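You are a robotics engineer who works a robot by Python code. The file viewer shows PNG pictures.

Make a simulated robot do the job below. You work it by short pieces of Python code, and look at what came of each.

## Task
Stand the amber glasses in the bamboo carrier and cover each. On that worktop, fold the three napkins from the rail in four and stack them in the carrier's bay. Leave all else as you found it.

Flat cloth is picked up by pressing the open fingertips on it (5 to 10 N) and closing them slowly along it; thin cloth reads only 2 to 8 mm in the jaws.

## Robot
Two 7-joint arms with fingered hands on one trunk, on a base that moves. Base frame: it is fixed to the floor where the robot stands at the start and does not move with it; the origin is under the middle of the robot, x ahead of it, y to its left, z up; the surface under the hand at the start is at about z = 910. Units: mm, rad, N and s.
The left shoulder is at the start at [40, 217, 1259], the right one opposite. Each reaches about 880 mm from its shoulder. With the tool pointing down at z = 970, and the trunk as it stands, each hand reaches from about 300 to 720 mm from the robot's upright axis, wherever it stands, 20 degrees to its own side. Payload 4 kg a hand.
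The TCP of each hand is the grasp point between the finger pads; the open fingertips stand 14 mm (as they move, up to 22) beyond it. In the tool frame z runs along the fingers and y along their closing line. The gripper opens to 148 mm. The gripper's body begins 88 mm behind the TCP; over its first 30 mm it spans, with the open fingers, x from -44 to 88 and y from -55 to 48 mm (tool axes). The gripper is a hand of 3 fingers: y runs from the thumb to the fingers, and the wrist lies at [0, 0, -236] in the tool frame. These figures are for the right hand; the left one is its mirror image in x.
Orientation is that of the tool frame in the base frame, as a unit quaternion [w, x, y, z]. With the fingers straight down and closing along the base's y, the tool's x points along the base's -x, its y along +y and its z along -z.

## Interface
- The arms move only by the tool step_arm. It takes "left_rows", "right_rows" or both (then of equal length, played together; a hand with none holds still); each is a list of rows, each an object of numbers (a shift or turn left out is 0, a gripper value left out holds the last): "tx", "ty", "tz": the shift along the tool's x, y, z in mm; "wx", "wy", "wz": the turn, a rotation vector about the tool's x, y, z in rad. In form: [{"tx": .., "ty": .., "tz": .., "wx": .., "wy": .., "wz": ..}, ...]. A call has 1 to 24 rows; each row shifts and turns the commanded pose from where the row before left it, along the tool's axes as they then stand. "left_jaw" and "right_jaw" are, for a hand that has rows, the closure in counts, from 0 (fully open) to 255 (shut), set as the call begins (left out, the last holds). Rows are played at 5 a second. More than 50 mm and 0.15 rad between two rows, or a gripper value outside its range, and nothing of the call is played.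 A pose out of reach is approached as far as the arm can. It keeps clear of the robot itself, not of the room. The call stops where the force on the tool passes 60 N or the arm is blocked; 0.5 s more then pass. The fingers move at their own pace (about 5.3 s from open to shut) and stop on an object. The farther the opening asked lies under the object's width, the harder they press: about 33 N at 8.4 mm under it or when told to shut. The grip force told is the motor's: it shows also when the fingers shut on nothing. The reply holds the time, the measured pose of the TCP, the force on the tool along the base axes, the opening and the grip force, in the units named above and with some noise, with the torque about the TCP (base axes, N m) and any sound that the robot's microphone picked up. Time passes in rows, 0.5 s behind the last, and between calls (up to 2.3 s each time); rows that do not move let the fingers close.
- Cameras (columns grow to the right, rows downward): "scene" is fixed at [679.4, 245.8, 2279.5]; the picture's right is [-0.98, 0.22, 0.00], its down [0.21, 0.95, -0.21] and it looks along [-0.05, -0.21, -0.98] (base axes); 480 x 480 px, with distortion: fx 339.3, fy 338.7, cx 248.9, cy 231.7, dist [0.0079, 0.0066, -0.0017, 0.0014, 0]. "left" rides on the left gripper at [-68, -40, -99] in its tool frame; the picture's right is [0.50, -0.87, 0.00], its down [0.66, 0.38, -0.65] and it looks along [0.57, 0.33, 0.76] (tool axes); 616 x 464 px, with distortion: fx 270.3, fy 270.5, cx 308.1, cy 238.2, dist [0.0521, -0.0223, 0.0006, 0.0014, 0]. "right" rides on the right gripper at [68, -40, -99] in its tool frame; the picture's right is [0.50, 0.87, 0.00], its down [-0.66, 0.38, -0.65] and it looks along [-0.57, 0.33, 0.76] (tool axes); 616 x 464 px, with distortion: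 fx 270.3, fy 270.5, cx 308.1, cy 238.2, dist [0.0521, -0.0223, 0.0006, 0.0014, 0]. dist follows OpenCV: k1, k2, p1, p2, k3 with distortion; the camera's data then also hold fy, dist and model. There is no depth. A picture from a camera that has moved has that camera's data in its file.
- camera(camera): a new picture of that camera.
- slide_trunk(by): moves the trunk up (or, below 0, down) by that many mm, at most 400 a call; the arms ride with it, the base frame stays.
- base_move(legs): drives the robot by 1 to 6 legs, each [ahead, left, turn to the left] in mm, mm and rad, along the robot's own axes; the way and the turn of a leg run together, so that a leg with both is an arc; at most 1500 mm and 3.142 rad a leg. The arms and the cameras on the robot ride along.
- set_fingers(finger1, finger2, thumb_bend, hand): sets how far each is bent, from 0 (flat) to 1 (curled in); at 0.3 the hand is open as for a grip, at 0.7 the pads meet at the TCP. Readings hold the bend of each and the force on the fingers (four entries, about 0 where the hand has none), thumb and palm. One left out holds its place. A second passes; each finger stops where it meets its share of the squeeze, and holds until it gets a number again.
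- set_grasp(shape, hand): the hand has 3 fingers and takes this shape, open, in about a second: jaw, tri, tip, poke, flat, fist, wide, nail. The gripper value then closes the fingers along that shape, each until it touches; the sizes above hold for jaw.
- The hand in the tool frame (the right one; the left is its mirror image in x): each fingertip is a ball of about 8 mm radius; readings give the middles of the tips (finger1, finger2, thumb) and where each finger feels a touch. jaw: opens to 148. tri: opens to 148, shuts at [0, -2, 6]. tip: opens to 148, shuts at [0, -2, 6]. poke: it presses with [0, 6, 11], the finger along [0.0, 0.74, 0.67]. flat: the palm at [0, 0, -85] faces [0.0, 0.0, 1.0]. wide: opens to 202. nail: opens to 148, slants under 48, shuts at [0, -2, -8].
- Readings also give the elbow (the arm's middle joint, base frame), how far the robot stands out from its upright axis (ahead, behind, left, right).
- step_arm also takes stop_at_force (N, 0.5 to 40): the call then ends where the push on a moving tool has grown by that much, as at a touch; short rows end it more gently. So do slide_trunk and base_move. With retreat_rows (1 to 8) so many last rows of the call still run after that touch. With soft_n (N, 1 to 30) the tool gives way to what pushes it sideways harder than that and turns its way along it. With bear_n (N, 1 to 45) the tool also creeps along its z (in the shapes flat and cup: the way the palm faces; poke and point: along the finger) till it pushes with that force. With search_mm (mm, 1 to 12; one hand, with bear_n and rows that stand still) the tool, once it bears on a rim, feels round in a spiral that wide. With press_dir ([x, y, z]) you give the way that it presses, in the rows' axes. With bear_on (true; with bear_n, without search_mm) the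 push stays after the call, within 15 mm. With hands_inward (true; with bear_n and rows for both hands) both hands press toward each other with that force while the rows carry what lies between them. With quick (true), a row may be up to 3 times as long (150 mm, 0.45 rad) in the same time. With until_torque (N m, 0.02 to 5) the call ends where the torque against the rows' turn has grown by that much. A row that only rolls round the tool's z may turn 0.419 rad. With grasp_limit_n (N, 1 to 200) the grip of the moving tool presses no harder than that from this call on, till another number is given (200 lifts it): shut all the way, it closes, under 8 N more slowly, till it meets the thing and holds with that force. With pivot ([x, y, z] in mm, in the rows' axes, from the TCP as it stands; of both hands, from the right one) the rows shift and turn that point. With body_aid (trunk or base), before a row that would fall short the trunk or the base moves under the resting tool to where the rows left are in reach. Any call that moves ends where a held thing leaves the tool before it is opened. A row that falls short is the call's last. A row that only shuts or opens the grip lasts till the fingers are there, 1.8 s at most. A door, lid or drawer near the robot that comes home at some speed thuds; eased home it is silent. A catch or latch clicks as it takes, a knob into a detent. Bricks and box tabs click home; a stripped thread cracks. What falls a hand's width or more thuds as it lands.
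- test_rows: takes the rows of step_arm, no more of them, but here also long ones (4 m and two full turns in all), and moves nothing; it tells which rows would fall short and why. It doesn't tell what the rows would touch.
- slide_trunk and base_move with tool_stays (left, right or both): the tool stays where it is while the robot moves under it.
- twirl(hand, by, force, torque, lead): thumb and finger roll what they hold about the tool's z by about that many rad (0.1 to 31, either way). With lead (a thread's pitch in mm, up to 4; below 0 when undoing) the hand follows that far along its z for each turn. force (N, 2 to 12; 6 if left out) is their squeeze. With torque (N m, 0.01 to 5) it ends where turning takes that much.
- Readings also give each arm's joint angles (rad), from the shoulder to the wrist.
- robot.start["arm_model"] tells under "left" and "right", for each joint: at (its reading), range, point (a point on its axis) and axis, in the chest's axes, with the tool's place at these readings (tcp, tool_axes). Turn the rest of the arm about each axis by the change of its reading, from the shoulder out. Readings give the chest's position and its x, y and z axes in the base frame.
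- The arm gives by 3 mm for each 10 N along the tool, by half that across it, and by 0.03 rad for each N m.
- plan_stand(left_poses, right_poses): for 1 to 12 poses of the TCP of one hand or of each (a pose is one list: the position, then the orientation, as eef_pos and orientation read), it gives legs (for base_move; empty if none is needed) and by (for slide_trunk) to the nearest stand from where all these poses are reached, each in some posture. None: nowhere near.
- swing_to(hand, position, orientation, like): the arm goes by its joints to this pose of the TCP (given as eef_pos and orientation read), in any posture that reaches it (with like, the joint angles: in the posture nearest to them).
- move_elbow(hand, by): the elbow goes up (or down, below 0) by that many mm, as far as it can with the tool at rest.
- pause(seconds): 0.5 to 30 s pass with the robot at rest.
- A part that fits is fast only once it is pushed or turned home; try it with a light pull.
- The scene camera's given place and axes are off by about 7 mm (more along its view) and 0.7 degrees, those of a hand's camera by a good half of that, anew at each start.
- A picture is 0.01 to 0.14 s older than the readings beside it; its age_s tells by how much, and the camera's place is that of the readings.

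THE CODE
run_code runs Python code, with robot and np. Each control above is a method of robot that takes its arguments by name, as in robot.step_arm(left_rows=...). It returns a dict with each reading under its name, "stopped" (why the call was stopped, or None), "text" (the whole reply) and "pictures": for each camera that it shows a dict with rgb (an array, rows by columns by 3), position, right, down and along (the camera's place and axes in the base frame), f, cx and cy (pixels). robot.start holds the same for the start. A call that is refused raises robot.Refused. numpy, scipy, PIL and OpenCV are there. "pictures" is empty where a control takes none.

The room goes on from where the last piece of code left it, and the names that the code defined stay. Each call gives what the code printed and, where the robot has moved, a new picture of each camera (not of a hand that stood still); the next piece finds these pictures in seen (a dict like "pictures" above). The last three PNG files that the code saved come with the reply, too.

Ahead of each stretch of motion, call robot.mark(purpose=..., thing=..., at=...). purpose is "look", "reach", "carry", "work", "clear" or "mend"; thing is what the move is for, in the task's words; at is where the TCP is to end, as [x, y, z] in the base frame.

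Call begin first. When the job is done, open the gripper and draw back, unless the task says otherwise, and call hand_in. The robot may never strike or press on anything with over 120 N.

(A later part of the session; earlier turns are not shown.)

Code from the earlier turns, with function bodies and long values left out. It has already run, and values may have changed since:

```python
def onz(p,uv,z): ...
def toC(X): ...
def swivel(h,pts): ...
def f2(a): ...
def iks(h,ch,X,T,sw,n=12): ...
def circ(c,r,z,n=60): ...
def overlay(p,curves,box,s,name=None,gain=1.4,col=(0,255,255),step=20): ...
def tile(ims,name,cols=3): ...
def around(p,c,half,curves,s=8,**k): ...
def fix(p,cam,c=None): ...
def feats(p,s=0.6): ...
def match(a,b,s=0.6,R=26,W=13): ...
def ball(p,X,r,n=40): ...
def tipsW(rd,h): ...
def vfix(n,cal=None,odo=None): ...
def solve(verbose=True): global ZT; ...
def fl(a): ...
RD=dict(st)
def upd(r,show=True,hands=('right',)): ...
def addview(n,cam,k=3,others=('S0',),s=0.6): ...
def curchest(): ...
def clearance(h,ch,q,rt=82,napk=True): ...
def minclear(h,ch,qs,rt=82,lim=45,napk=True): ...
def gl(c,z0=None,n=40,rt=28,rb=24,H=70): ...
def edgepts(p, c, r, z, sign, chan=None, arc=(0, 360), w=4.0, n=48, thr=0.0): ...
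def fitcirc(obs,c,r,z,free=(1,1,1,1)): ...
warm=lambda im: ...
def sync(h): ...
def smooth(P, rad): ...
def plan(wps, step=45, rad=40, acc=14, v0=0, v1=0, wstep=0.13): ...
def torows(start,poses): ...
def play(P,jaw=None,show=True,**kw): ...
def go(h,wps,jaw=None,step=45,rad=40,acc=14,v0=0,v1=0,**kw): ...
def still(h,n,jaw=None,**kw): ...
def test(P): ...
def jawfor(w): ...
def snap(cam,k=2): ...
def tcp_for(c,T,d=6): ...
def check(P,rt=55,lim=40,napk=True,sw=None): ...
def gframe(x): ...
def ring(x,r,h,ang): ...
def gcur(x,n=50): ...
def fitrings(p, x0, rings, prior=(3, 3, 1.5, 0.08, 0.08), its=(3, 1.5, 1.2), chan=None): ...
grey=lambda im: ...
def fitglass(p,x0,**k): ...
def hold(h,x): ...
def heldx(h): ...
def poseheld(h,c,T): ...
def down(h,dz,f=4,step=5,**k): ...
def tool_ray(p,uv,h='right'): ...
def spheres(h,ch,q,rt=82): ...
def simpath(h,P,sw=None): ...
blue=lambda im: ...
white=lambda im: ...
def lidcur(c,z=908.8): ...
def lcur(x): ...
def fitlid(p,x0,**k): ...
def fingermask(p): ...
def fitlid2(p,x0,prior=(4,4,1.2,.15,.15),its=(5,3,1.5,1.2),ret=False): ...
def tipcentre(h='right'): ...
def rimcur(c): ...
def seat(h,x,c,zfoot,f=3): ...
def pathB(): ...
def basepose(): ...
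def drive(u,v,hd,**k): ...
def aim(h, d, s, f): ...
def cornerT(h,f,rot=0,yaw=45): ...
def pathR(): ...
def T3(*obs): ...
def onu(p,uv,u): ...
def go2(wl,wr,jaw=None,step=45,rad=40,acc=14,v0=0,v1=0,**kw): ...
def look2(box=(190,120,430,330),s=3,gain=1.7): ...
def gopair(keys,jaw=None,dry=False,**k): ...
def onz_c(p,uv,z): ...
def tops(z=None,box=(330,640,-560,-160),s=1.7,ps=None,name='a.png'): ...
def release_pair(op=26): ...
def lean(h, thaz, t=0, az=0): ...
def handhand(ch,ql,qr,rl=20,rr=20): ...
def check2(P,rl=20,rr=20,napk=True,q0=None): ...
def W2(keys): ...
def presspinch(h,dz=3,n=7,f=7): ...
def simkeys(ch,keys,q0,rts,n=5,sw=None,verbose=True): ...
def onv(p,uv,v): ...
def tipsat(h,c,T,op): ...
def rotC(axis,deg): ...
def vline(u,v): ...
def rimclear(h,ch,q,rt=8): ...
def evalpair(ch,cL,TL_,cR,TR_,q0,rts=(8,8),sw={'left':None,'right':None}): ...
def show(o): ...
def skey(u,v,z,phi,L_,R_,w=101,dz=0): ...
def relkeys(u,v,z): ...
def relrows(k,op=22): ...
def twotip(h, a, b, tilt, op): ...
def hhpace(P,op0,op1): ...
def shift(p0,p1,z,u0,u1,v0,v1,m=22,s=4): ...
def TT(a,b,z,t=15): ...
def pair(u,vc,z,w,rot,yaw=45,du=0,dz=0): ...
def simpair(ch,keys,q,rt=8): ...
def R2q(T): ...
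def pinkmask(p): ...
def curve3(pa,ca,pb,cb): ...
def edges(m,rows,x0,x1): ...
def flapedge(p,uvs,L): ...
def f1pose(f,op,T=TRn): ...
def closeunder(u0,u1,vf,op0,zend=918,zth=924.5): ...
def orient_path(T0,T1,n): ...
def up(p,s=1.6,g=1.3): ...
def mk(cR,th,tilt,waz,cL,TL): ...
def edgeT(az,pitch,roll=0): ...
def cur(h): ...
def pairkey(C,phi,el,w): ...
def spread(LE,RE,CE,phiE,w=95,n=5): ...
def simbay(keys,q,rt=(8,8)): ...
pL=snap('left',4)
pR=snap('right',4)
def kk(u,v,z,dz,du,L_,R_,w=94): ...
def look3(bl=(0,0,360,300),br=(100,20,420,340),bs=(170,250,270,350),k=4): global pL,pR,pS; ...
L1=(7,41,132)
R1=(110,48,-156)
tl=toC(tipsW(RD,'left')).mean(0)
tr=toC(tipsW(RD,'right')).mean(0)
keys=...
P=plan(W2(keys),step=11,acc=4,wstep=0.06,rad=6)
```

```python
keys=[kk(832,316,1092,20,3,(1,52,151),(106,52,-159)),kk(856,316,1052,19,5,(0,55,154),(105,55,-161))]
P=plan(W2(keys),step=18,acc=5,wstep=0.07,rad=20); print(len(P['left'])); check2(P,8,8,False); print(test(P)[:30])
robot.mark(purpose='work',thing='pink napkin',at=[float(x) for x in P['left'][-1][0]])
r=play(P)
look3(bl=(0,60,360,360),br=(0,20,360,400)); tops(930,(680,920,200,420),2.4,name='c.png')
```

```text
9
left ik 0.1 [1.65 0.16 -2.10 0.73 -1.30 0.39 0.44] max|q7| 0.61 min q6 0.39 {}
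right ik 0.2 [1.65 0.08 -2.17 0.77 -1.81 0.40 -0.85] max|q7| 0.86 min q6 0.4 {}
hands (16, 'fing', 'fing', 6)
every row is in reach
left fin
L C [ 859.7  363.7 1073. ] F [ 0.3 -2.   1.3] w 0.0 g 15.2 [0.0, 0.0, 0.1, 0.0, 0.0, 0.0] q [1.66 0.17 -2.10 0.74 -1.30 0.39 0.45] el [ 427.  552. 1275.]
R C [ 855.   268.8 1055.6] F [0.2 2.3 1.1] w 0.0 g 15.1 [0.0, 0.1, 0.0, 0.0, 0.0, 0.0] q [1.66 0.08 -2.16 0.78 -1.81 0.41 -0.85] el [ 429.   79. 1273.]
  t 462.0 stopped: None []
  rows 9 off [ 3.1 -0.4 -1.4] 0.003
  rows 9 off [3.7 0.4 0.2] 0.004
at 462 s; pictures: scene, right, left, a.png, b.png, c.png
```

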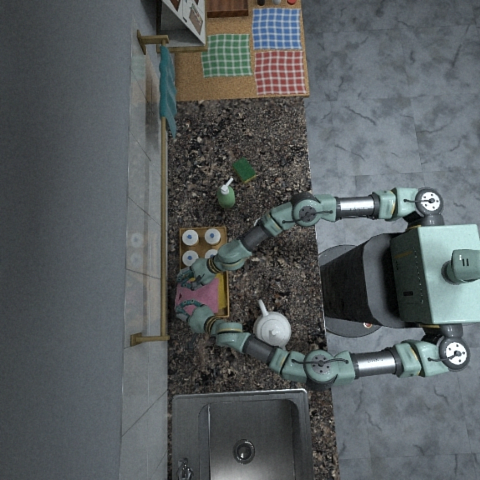

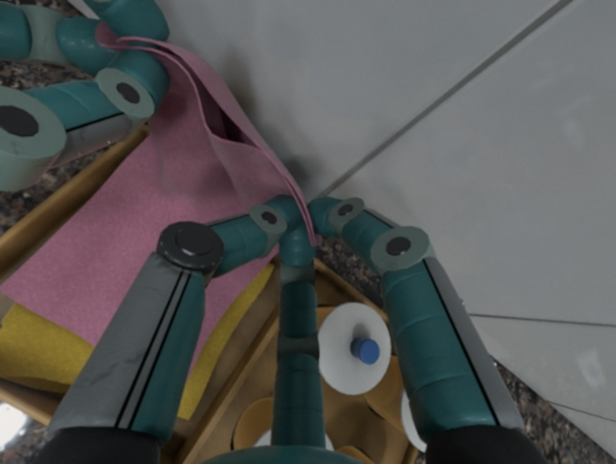

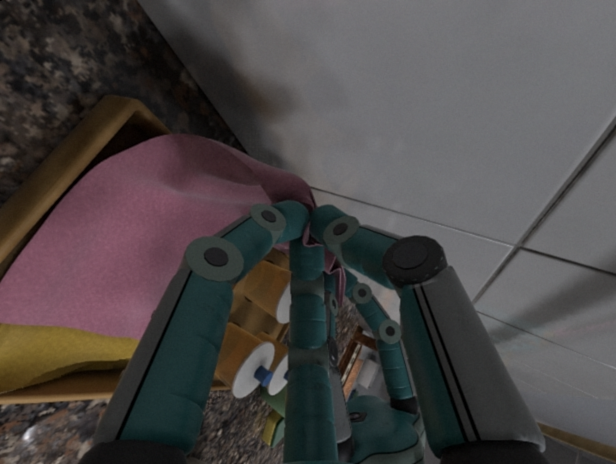

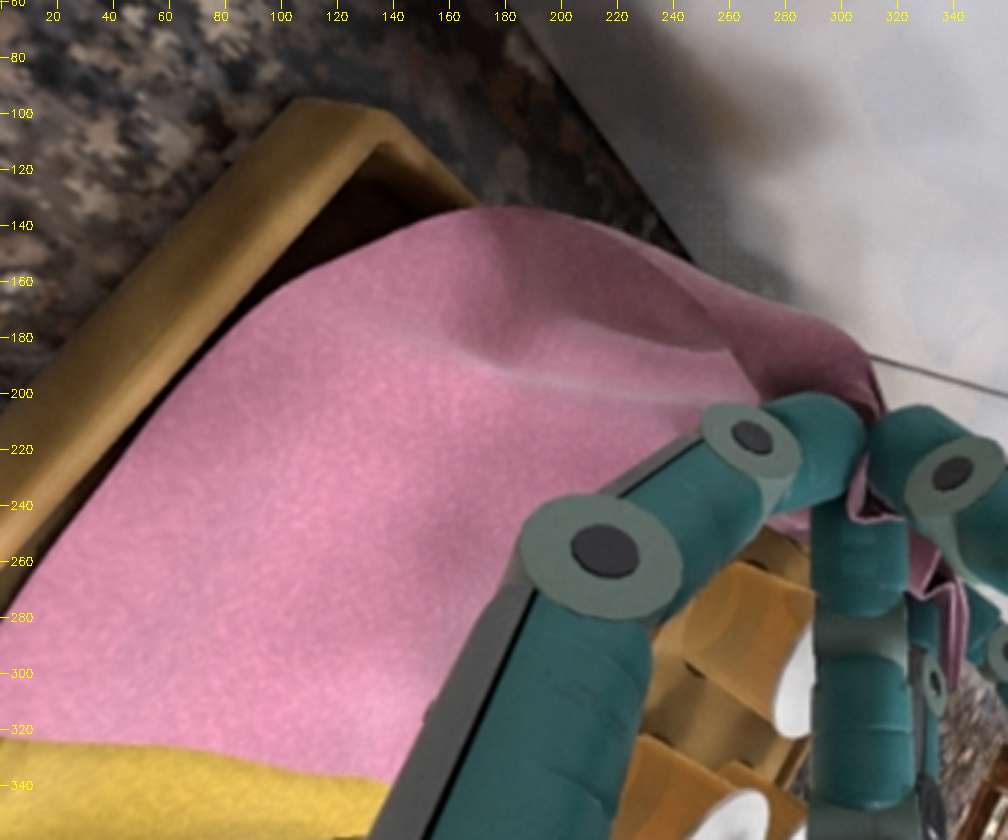

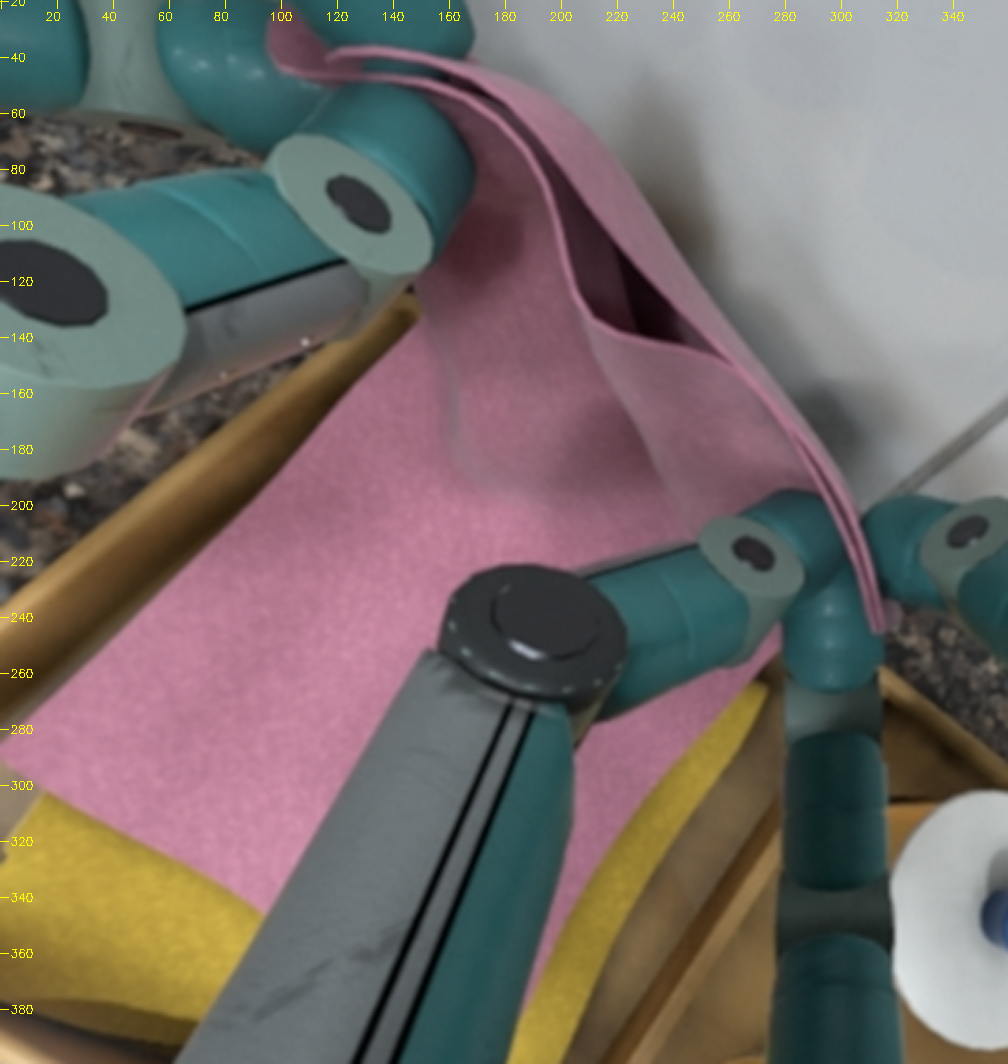

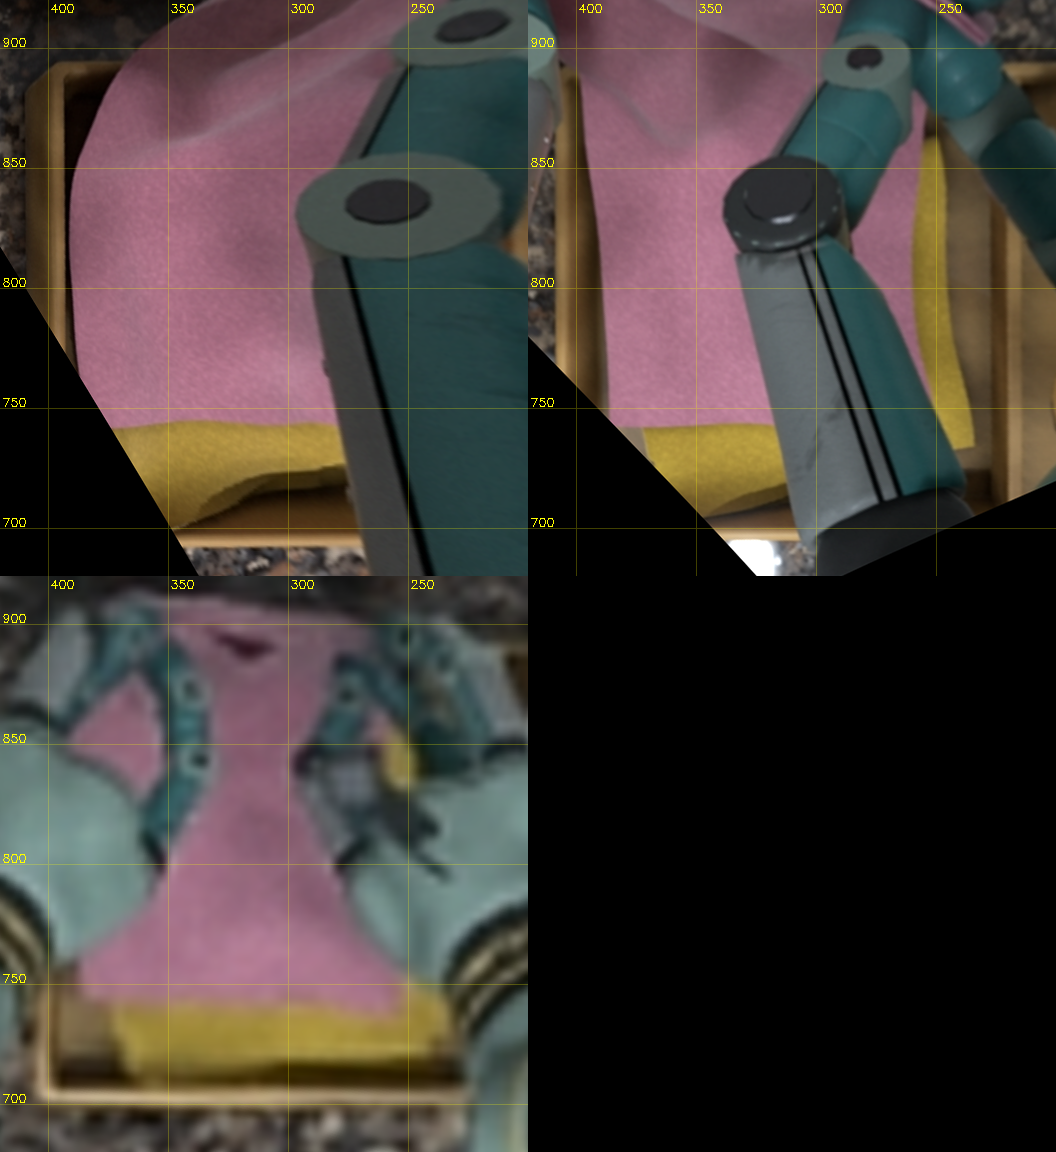

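```python
keys=[kk(846,317,1026,17,3,(0,52,152),(106,52,-160)),kk(824,318,1000,13,-1,(0,49,150),(108,49,-158)),kk(802,319,974,9,-4,(0,46,148),(109,46,-156)),kk(783,319,955,6,-7,(0,43,146),(110,44,-154))]
P=plan(W2(keys),step=14,acc=4,wstep=0.07,rad=20); print(len(P['left'])); Qe=check2(P,8,8,False); print([rimclear(h,curchest(),Qe[h]) for h in Qe])
robot.mark(purpose='work',thing='pink napkin',at=[float(x) for x in P['left'][-1][0]])
r=play(P)
look3(bl=(130,60,500,400),br=(0,20,420,400)); tops(935,(680,920,200,420),2.4,name='c.png')
```

```text
14
left ik 0.1 [1.64 0.25 -2.25 1.04 -1.35 0.35 0.67] max|q7| 0.67 min q6 0.35 {}
right ik 0.2 [1.61 0.16 -2.22 1.02 -1.85 0.42 -0.81] max|q7| 0.91 min q6 0.4 {'w3': (39, 'fing', 4), 'w4': (7, 'fing', 8), 'w4k': (27, 'fing', 7)}
hands (16, 'fing', 'fing', 0)
[(19, 'fing'), (13, 'fing')]
L C [772.7 369.4 965. ] F [ 1.1 -2.   1.2] w 0.0 g 15.4 [0.1, 0.0, 0.1, 0.0, 0.0, 0.0] q [1.67 0.25 -2.30 1.07 -1.33 0.31 0.72] el [ 422.  584. 1276.]
R C [780.1 271.4 960.1] F [-0.1  1.8  0.3] w 0.0 g 14.8 [0.1, 0.0, 0.1, 0.0, 0.1, 0.0] q [1.60 0.17 -2.17 1.04 -1.93 0.46 -0.80] el [ 427.   45. 1254.]
  t 466.0 stopped: None []
  rows 14 off [ 0.1  1.3 -0.4] 0.005
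  rows 14 off [0.8 1.  0.8] 0.003
at 466 s; pictures: scene, right, left, a.png, b.png, c.png
```

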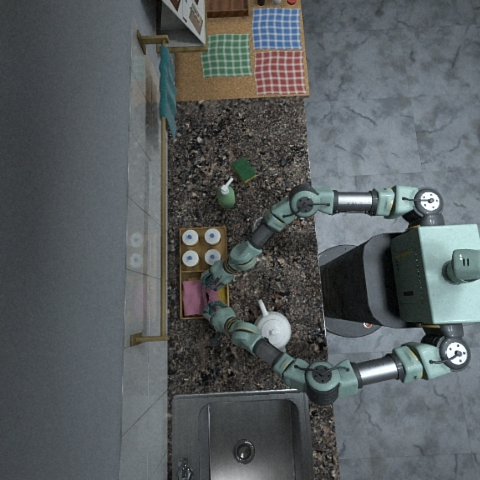

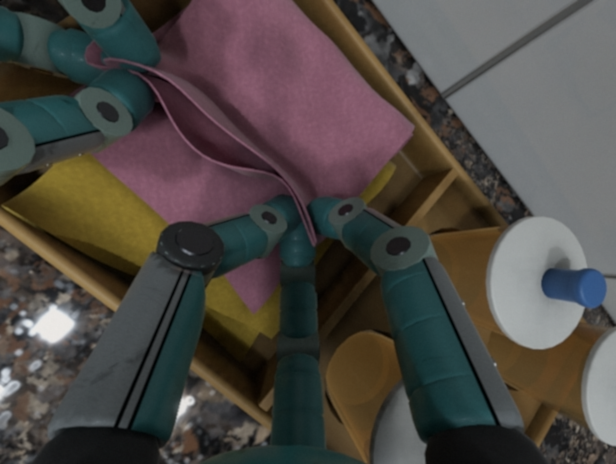

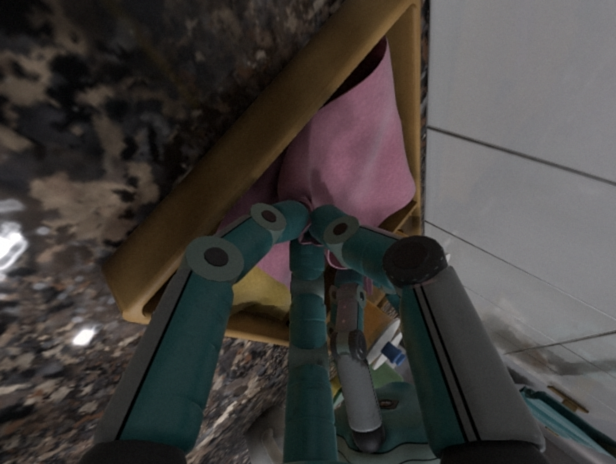

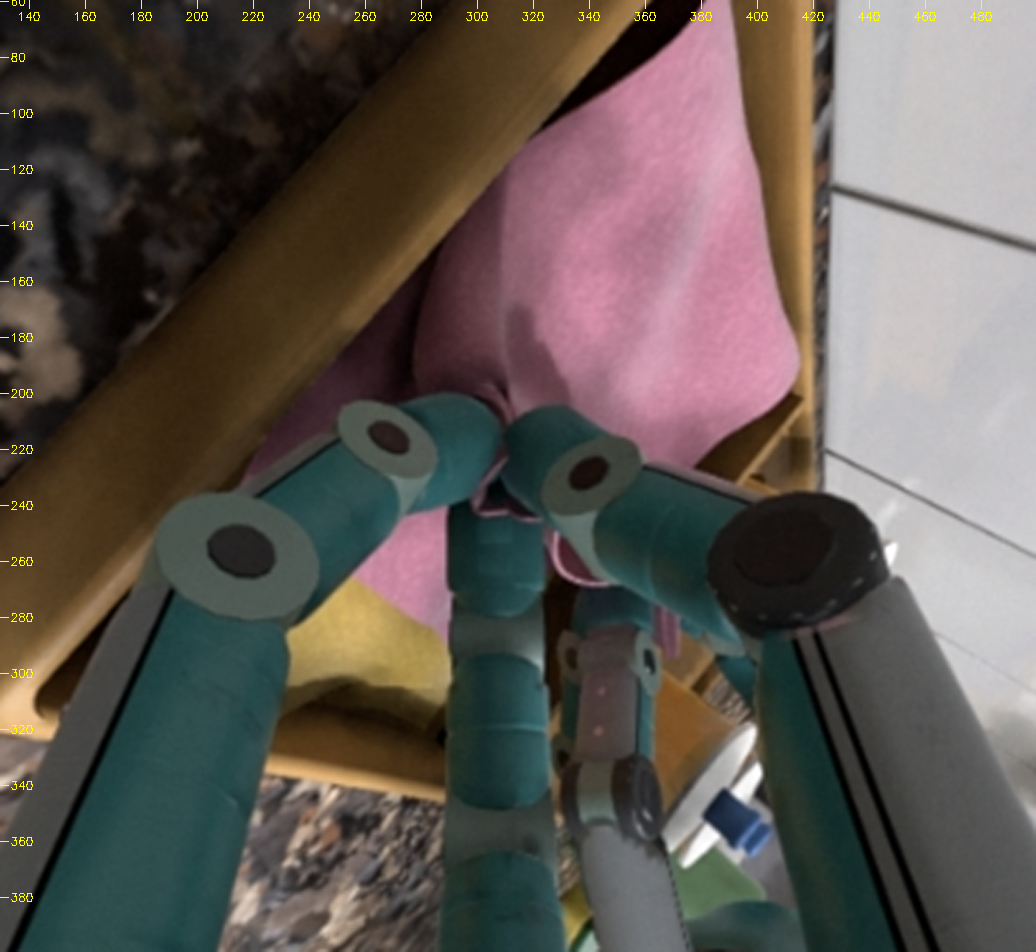

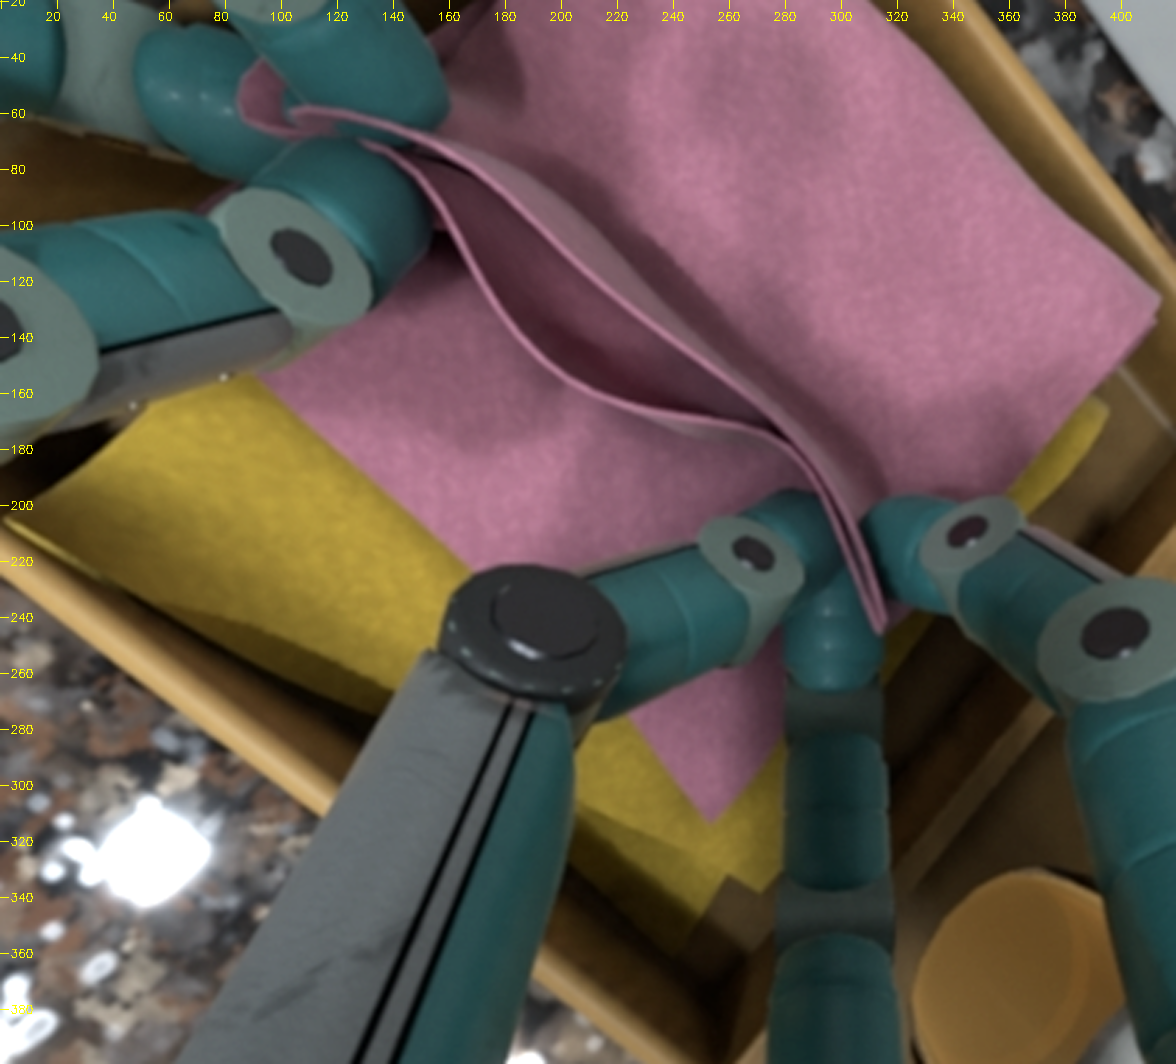

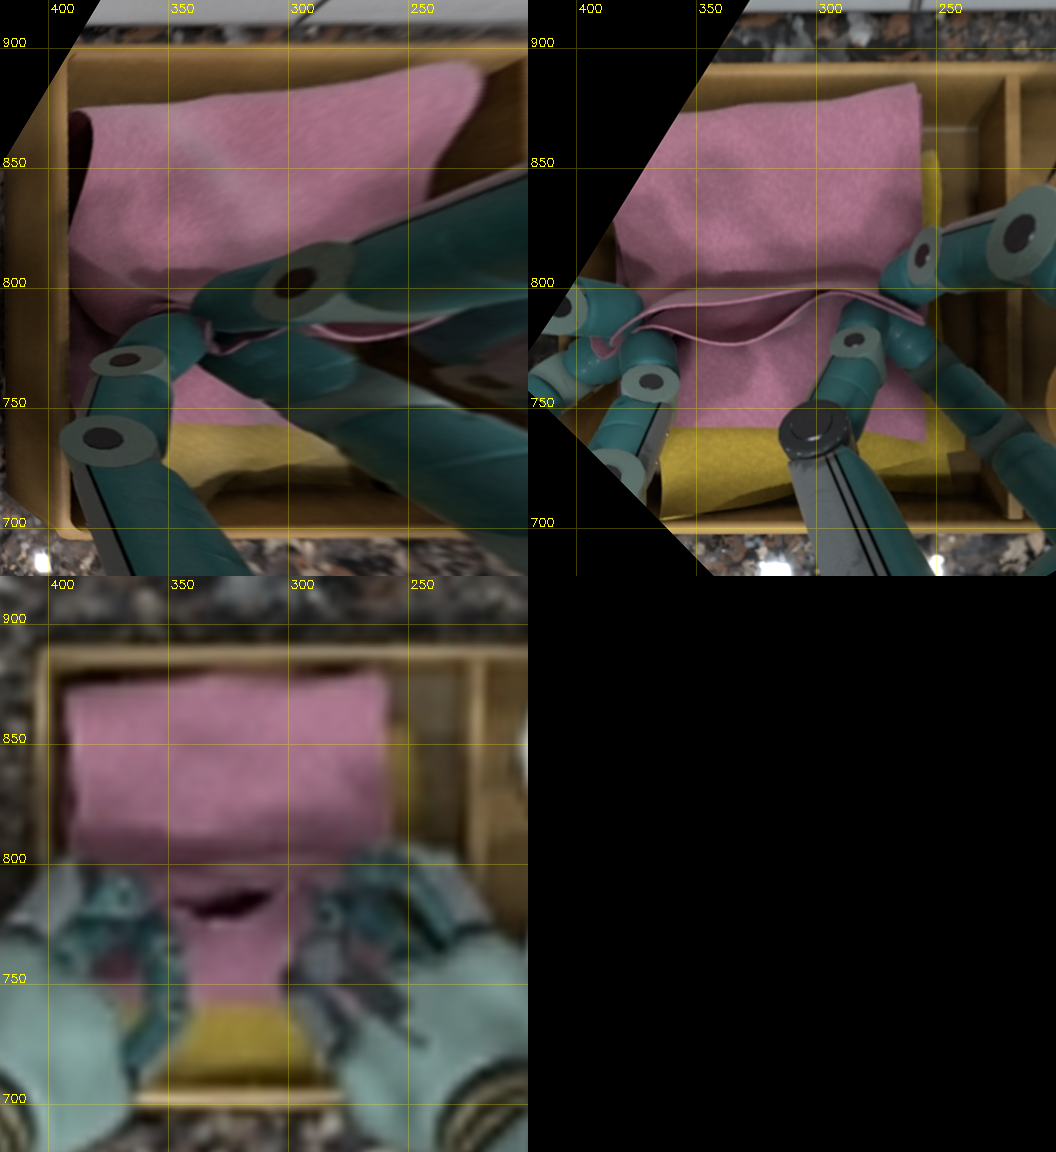

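```python
kf=kk(764,319,949,6,4,(0,42,146),(110,43,-154))
def rel2(k,LL=(0,42,146)):
    cL,TL_,cR,TR_=k; out=[]
    for (a,b,c),(d,e,f) in zip([(0,0,1),(0,0,2),(-2,1,4),(-6,3,9),(-11,6,18),(-16,9,31),(-20,11,49),(-22,12,68),(-23,12,84),(-23,12,92)],
                               [(0,0,1),(0,0,2),(-2,0,4),(-8,-2,8),(-14,-3,16),(-20,-4,29),(-24,-5,47),(-25,-6,66),(-25,-6,82),(-25,-6,90)]):
        out.append((cL+[a,b,c],TL_,cR+[d,e,f],TR_))
    return W2(out)
P=plan(W2([kf]),step=8,acc=4); Qe=check2(P,8,8,False); print([rimclear(h,curchest(),Qe[h],rt) for h in Qe for rt in(8,20)])
Pr=rel2(kf); check2(Pr,20,20,False,Qe)
for h,c,T in(('left',kf[0],kf[1]),('right',kf[2],kf[3])): print(tipsat(h,tcp_for(c,T),T,24))
```

```text
left ik 0.1 [1.66 0.24 -2.31 1.07 -1.34 0.32 0.72] max|q7| 0.72 min q6 0.32 {}
right ik 0.1 [1.61 0.19 -2.18 1.12 -2.03 0.48 -0.68] max|q7| 0.82 min q6 0.46 {'w4': (11, 'fing', 0), 'w4k': (30, 'hand', 0)}
hands (20, 'fing', 'fing', 3)
[(14, 'fing'), (6, 'fing'), (8, 'fing'), (3, 'fing')]
left ik 0.1 [1.91 0.31 -2.38 1.31 -1.36 0.36 0.84] max|q7| 0.89 min q6 0.27 {}
right ik 0.2 [1.81 0.28 -2.18 1.37 -2.04 0.60 -0.64] max|q7| 0.68 min q6 0.48 {'w4': (18, 'fing', 0), 'w4k': (39, 'hand', 0)}
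hands (8, 'fing', 'fing', 0)
[[761.8 380.6 943. ]
 [757.7 348.7 955.9]
 [784.5 368.2 966.1]]
[[779.8 266.8 960. ]
 [755.6 259.  936.5]
 [756.7 290.7 950.4]]
at 466 s; pictures: none, as the robot has not moved
```

```python
kf=kk(764,319,951,5,4,(0,41,145),(110,41,-154))
P=plan(W2([kf]),step=7,acc=4); Qe=check2(P,8,8,False); print([rimclear(h,curchest(),Qe[h],rt) for h in Qe for rt in(8,20)])
robot.mark(purpose='work',thing='pink napkin',at=[float(x) for x in P['left'][-1][0]])
r=play(P)
look3(bl=(130,0,500,340),br=(0,0,440,380)); tops(935,(680,920,200,420),2.4,name='c.png')
```

```text
left ik 0.0 [1.65 0.25 -2.27 1.05 -1.31 0.38 0.63] max|q7| 0.66 min q6 0.34 {}
right ik 0.1 [1.62 0.18 -2.18 1.09 -1.91 0.51 -0.81] max|q7| 0.83 min q6 0.46 {'w4': (11, 'fing', 0), 'w4k': (30, 'hand', 0)}
hands (20, 'fing', 'fing', 2)
[(15, 'fing'), (8, 'fing'), (12, 'fing'), (8, 'fing')]
L C [764.1 369.4 960.4] F [ 1.  -1.6  0.6] w 0.0 g 14.9 [0.0, 0.1, 0.0, 0.0, 0.0, 0.0] q [1.66 0.26 -2.28 1.08 -1.32 0.36 0.66] el [ 421.  587. 1275.]
R C [761.3 271.  956.1] F [0.6 1.8 0.1] w 0.0 g 15.1 [0.1, 0.1, 0.0, 0.0, 0.1, 0.0] q [1.62 0.19 -2.18 1.11 -1.94 0.51 -0.78] el [ 426.   40. 1263.]
  t 467.4 stopped: None []
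  rows 5 off [-0.7  1.2 -0.1] 0.003
  rows 5 off [0.9 0.6 0.6] 0.005
at 467 s; pictures: scene, right, left, a.png, b.png, c.png
```

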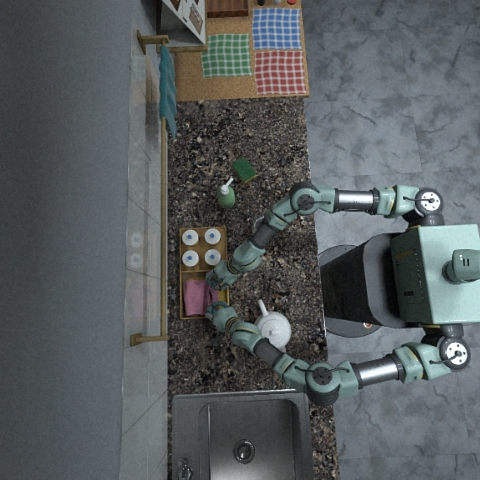

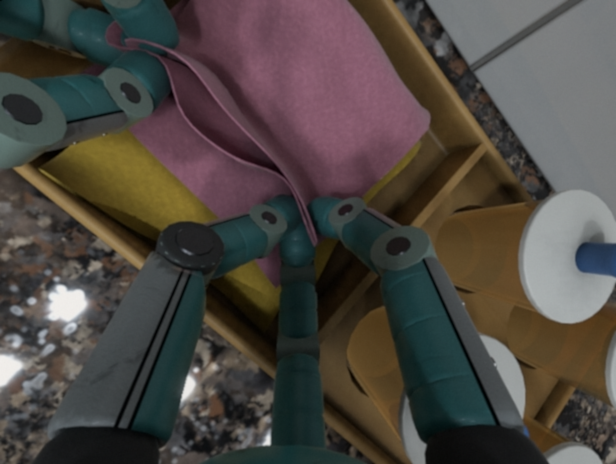

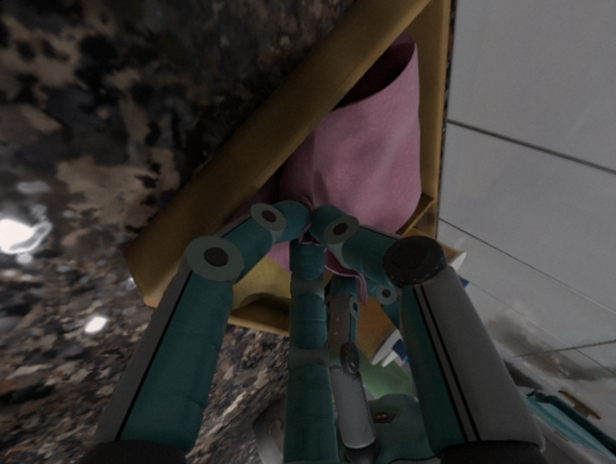

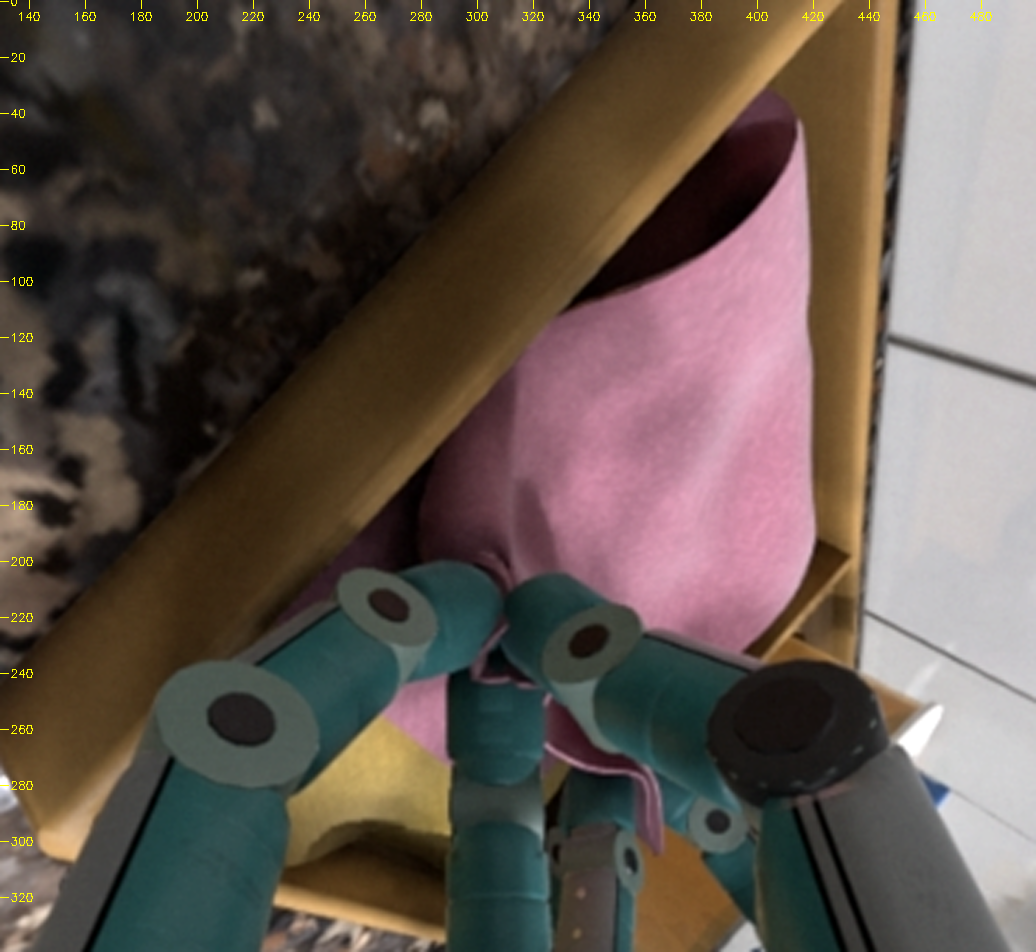

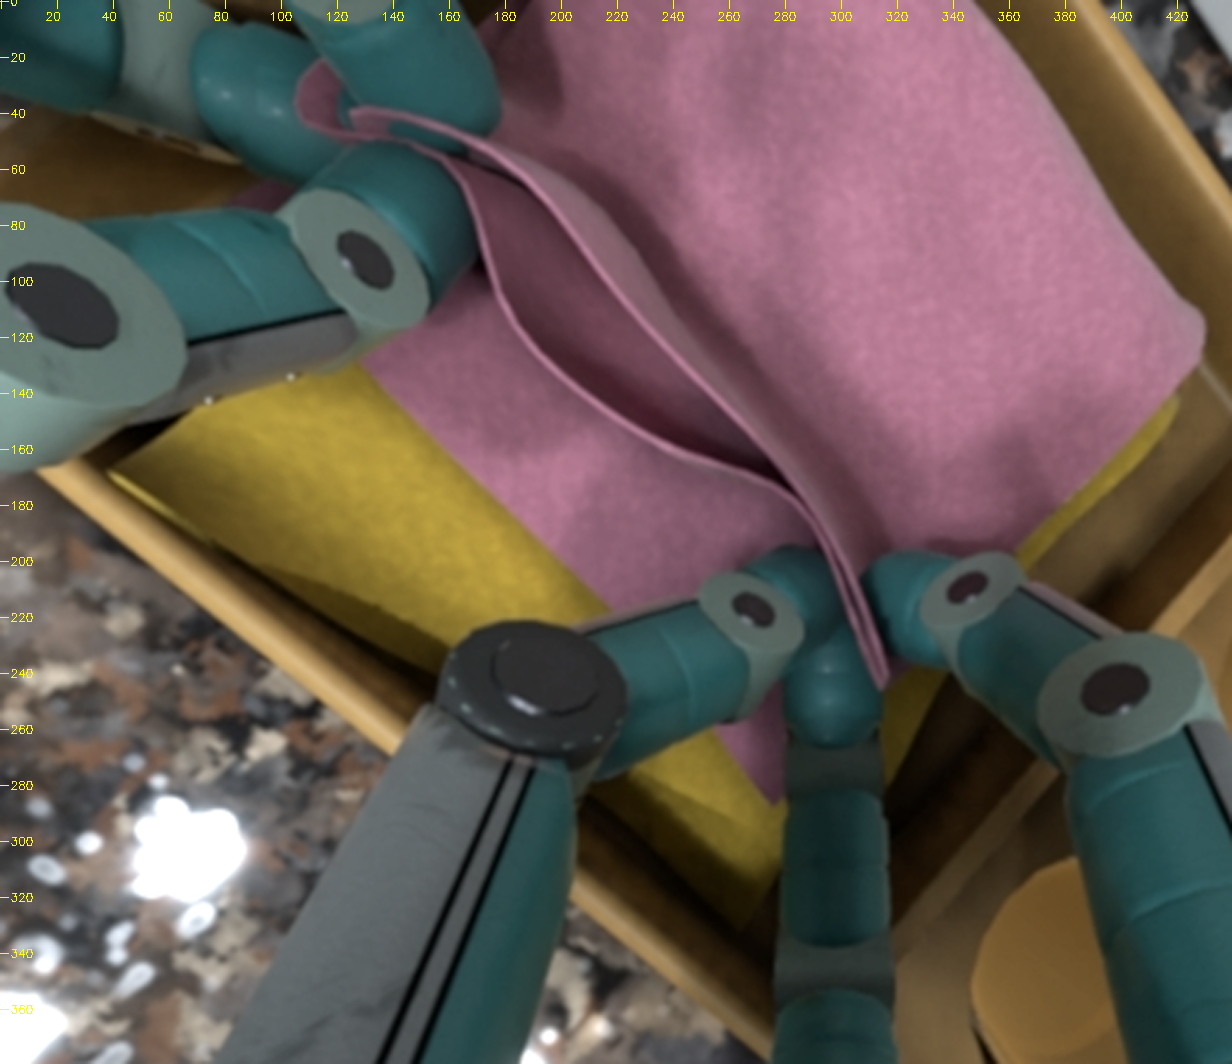

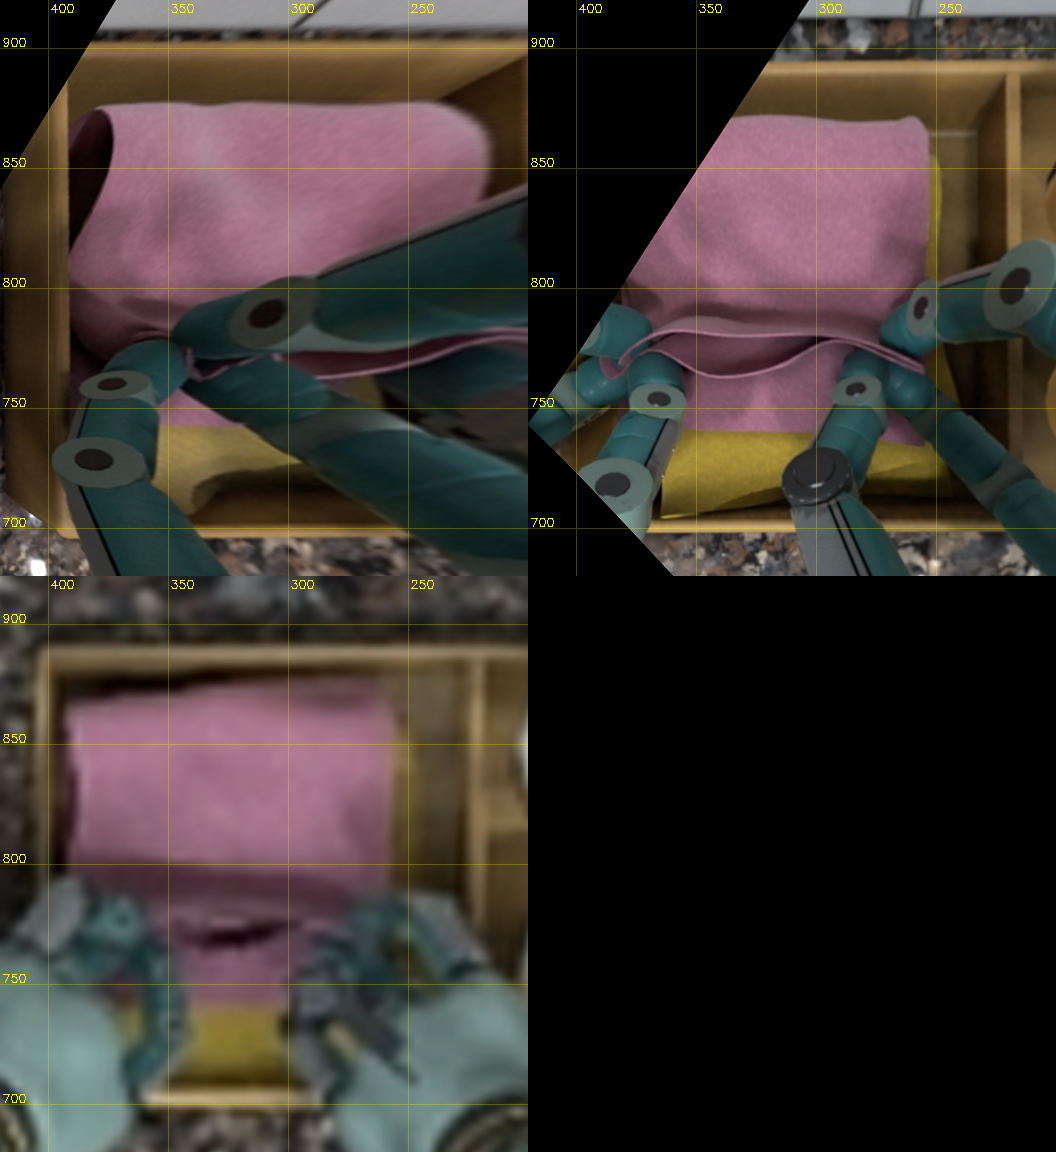

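```python
Pr=rel2(kf); check2(Pr,20,20,False)
robot.mark(purpose='clear',thing='pink napkin',at=[float(x) for x in Pr['left'][-1][0]])
r=play(Pr,jaw=jawfor(23))
look3(bl=(130,0,500,340),br=(0,0,440,380)); tops(935,(680,920,200,420),2.4,name='c.png')
```

```text
left ik 0.2 [1.89 0.32 -2.33 1.29 -1.33 0.42 0.76] max|q7| 0.8 min q6 0.34 {}
right ik 0.1 [1.83 0.27 -2.18 1.34 -1.93 0.62 -0.74] max|q7| 0.81 min q6 0.51 {'w4': (18, 'fing', 0)}
hands (8, 'fing', 'fing', 0)
L C [ 740.9  381.2 1052.5] F [ 0.7 -0.4  1.2] w 23.4 g 0.0 [0.0, 0.1, 0.0, 0.1, 0.0, 0.0] q [1.83 0.39 -2.18 1.32 -1.55 0.54 0.81] el [ 403.  631. 1334.]
R C [ 736.2  264.9 1046.1] F [ 0.2  0.1 -0.5] w 23.4 g 0.1 [0.0, 0.0, 0.0, 0.0, 0.1, 0.0] q [1.83 0.27 -2.18 1.36 -1.95 0.62 -0.73] el [ 413.    9. 1337.]
  t 470.7 stopped: None []
  rows 10 off [-0.9  1.  -0. ] 0.003
  rows 10 off [0.8 0.5 0.6] 0.007
at 471 s; pictures: scene, right, left, a.png, b.png, c.png
```

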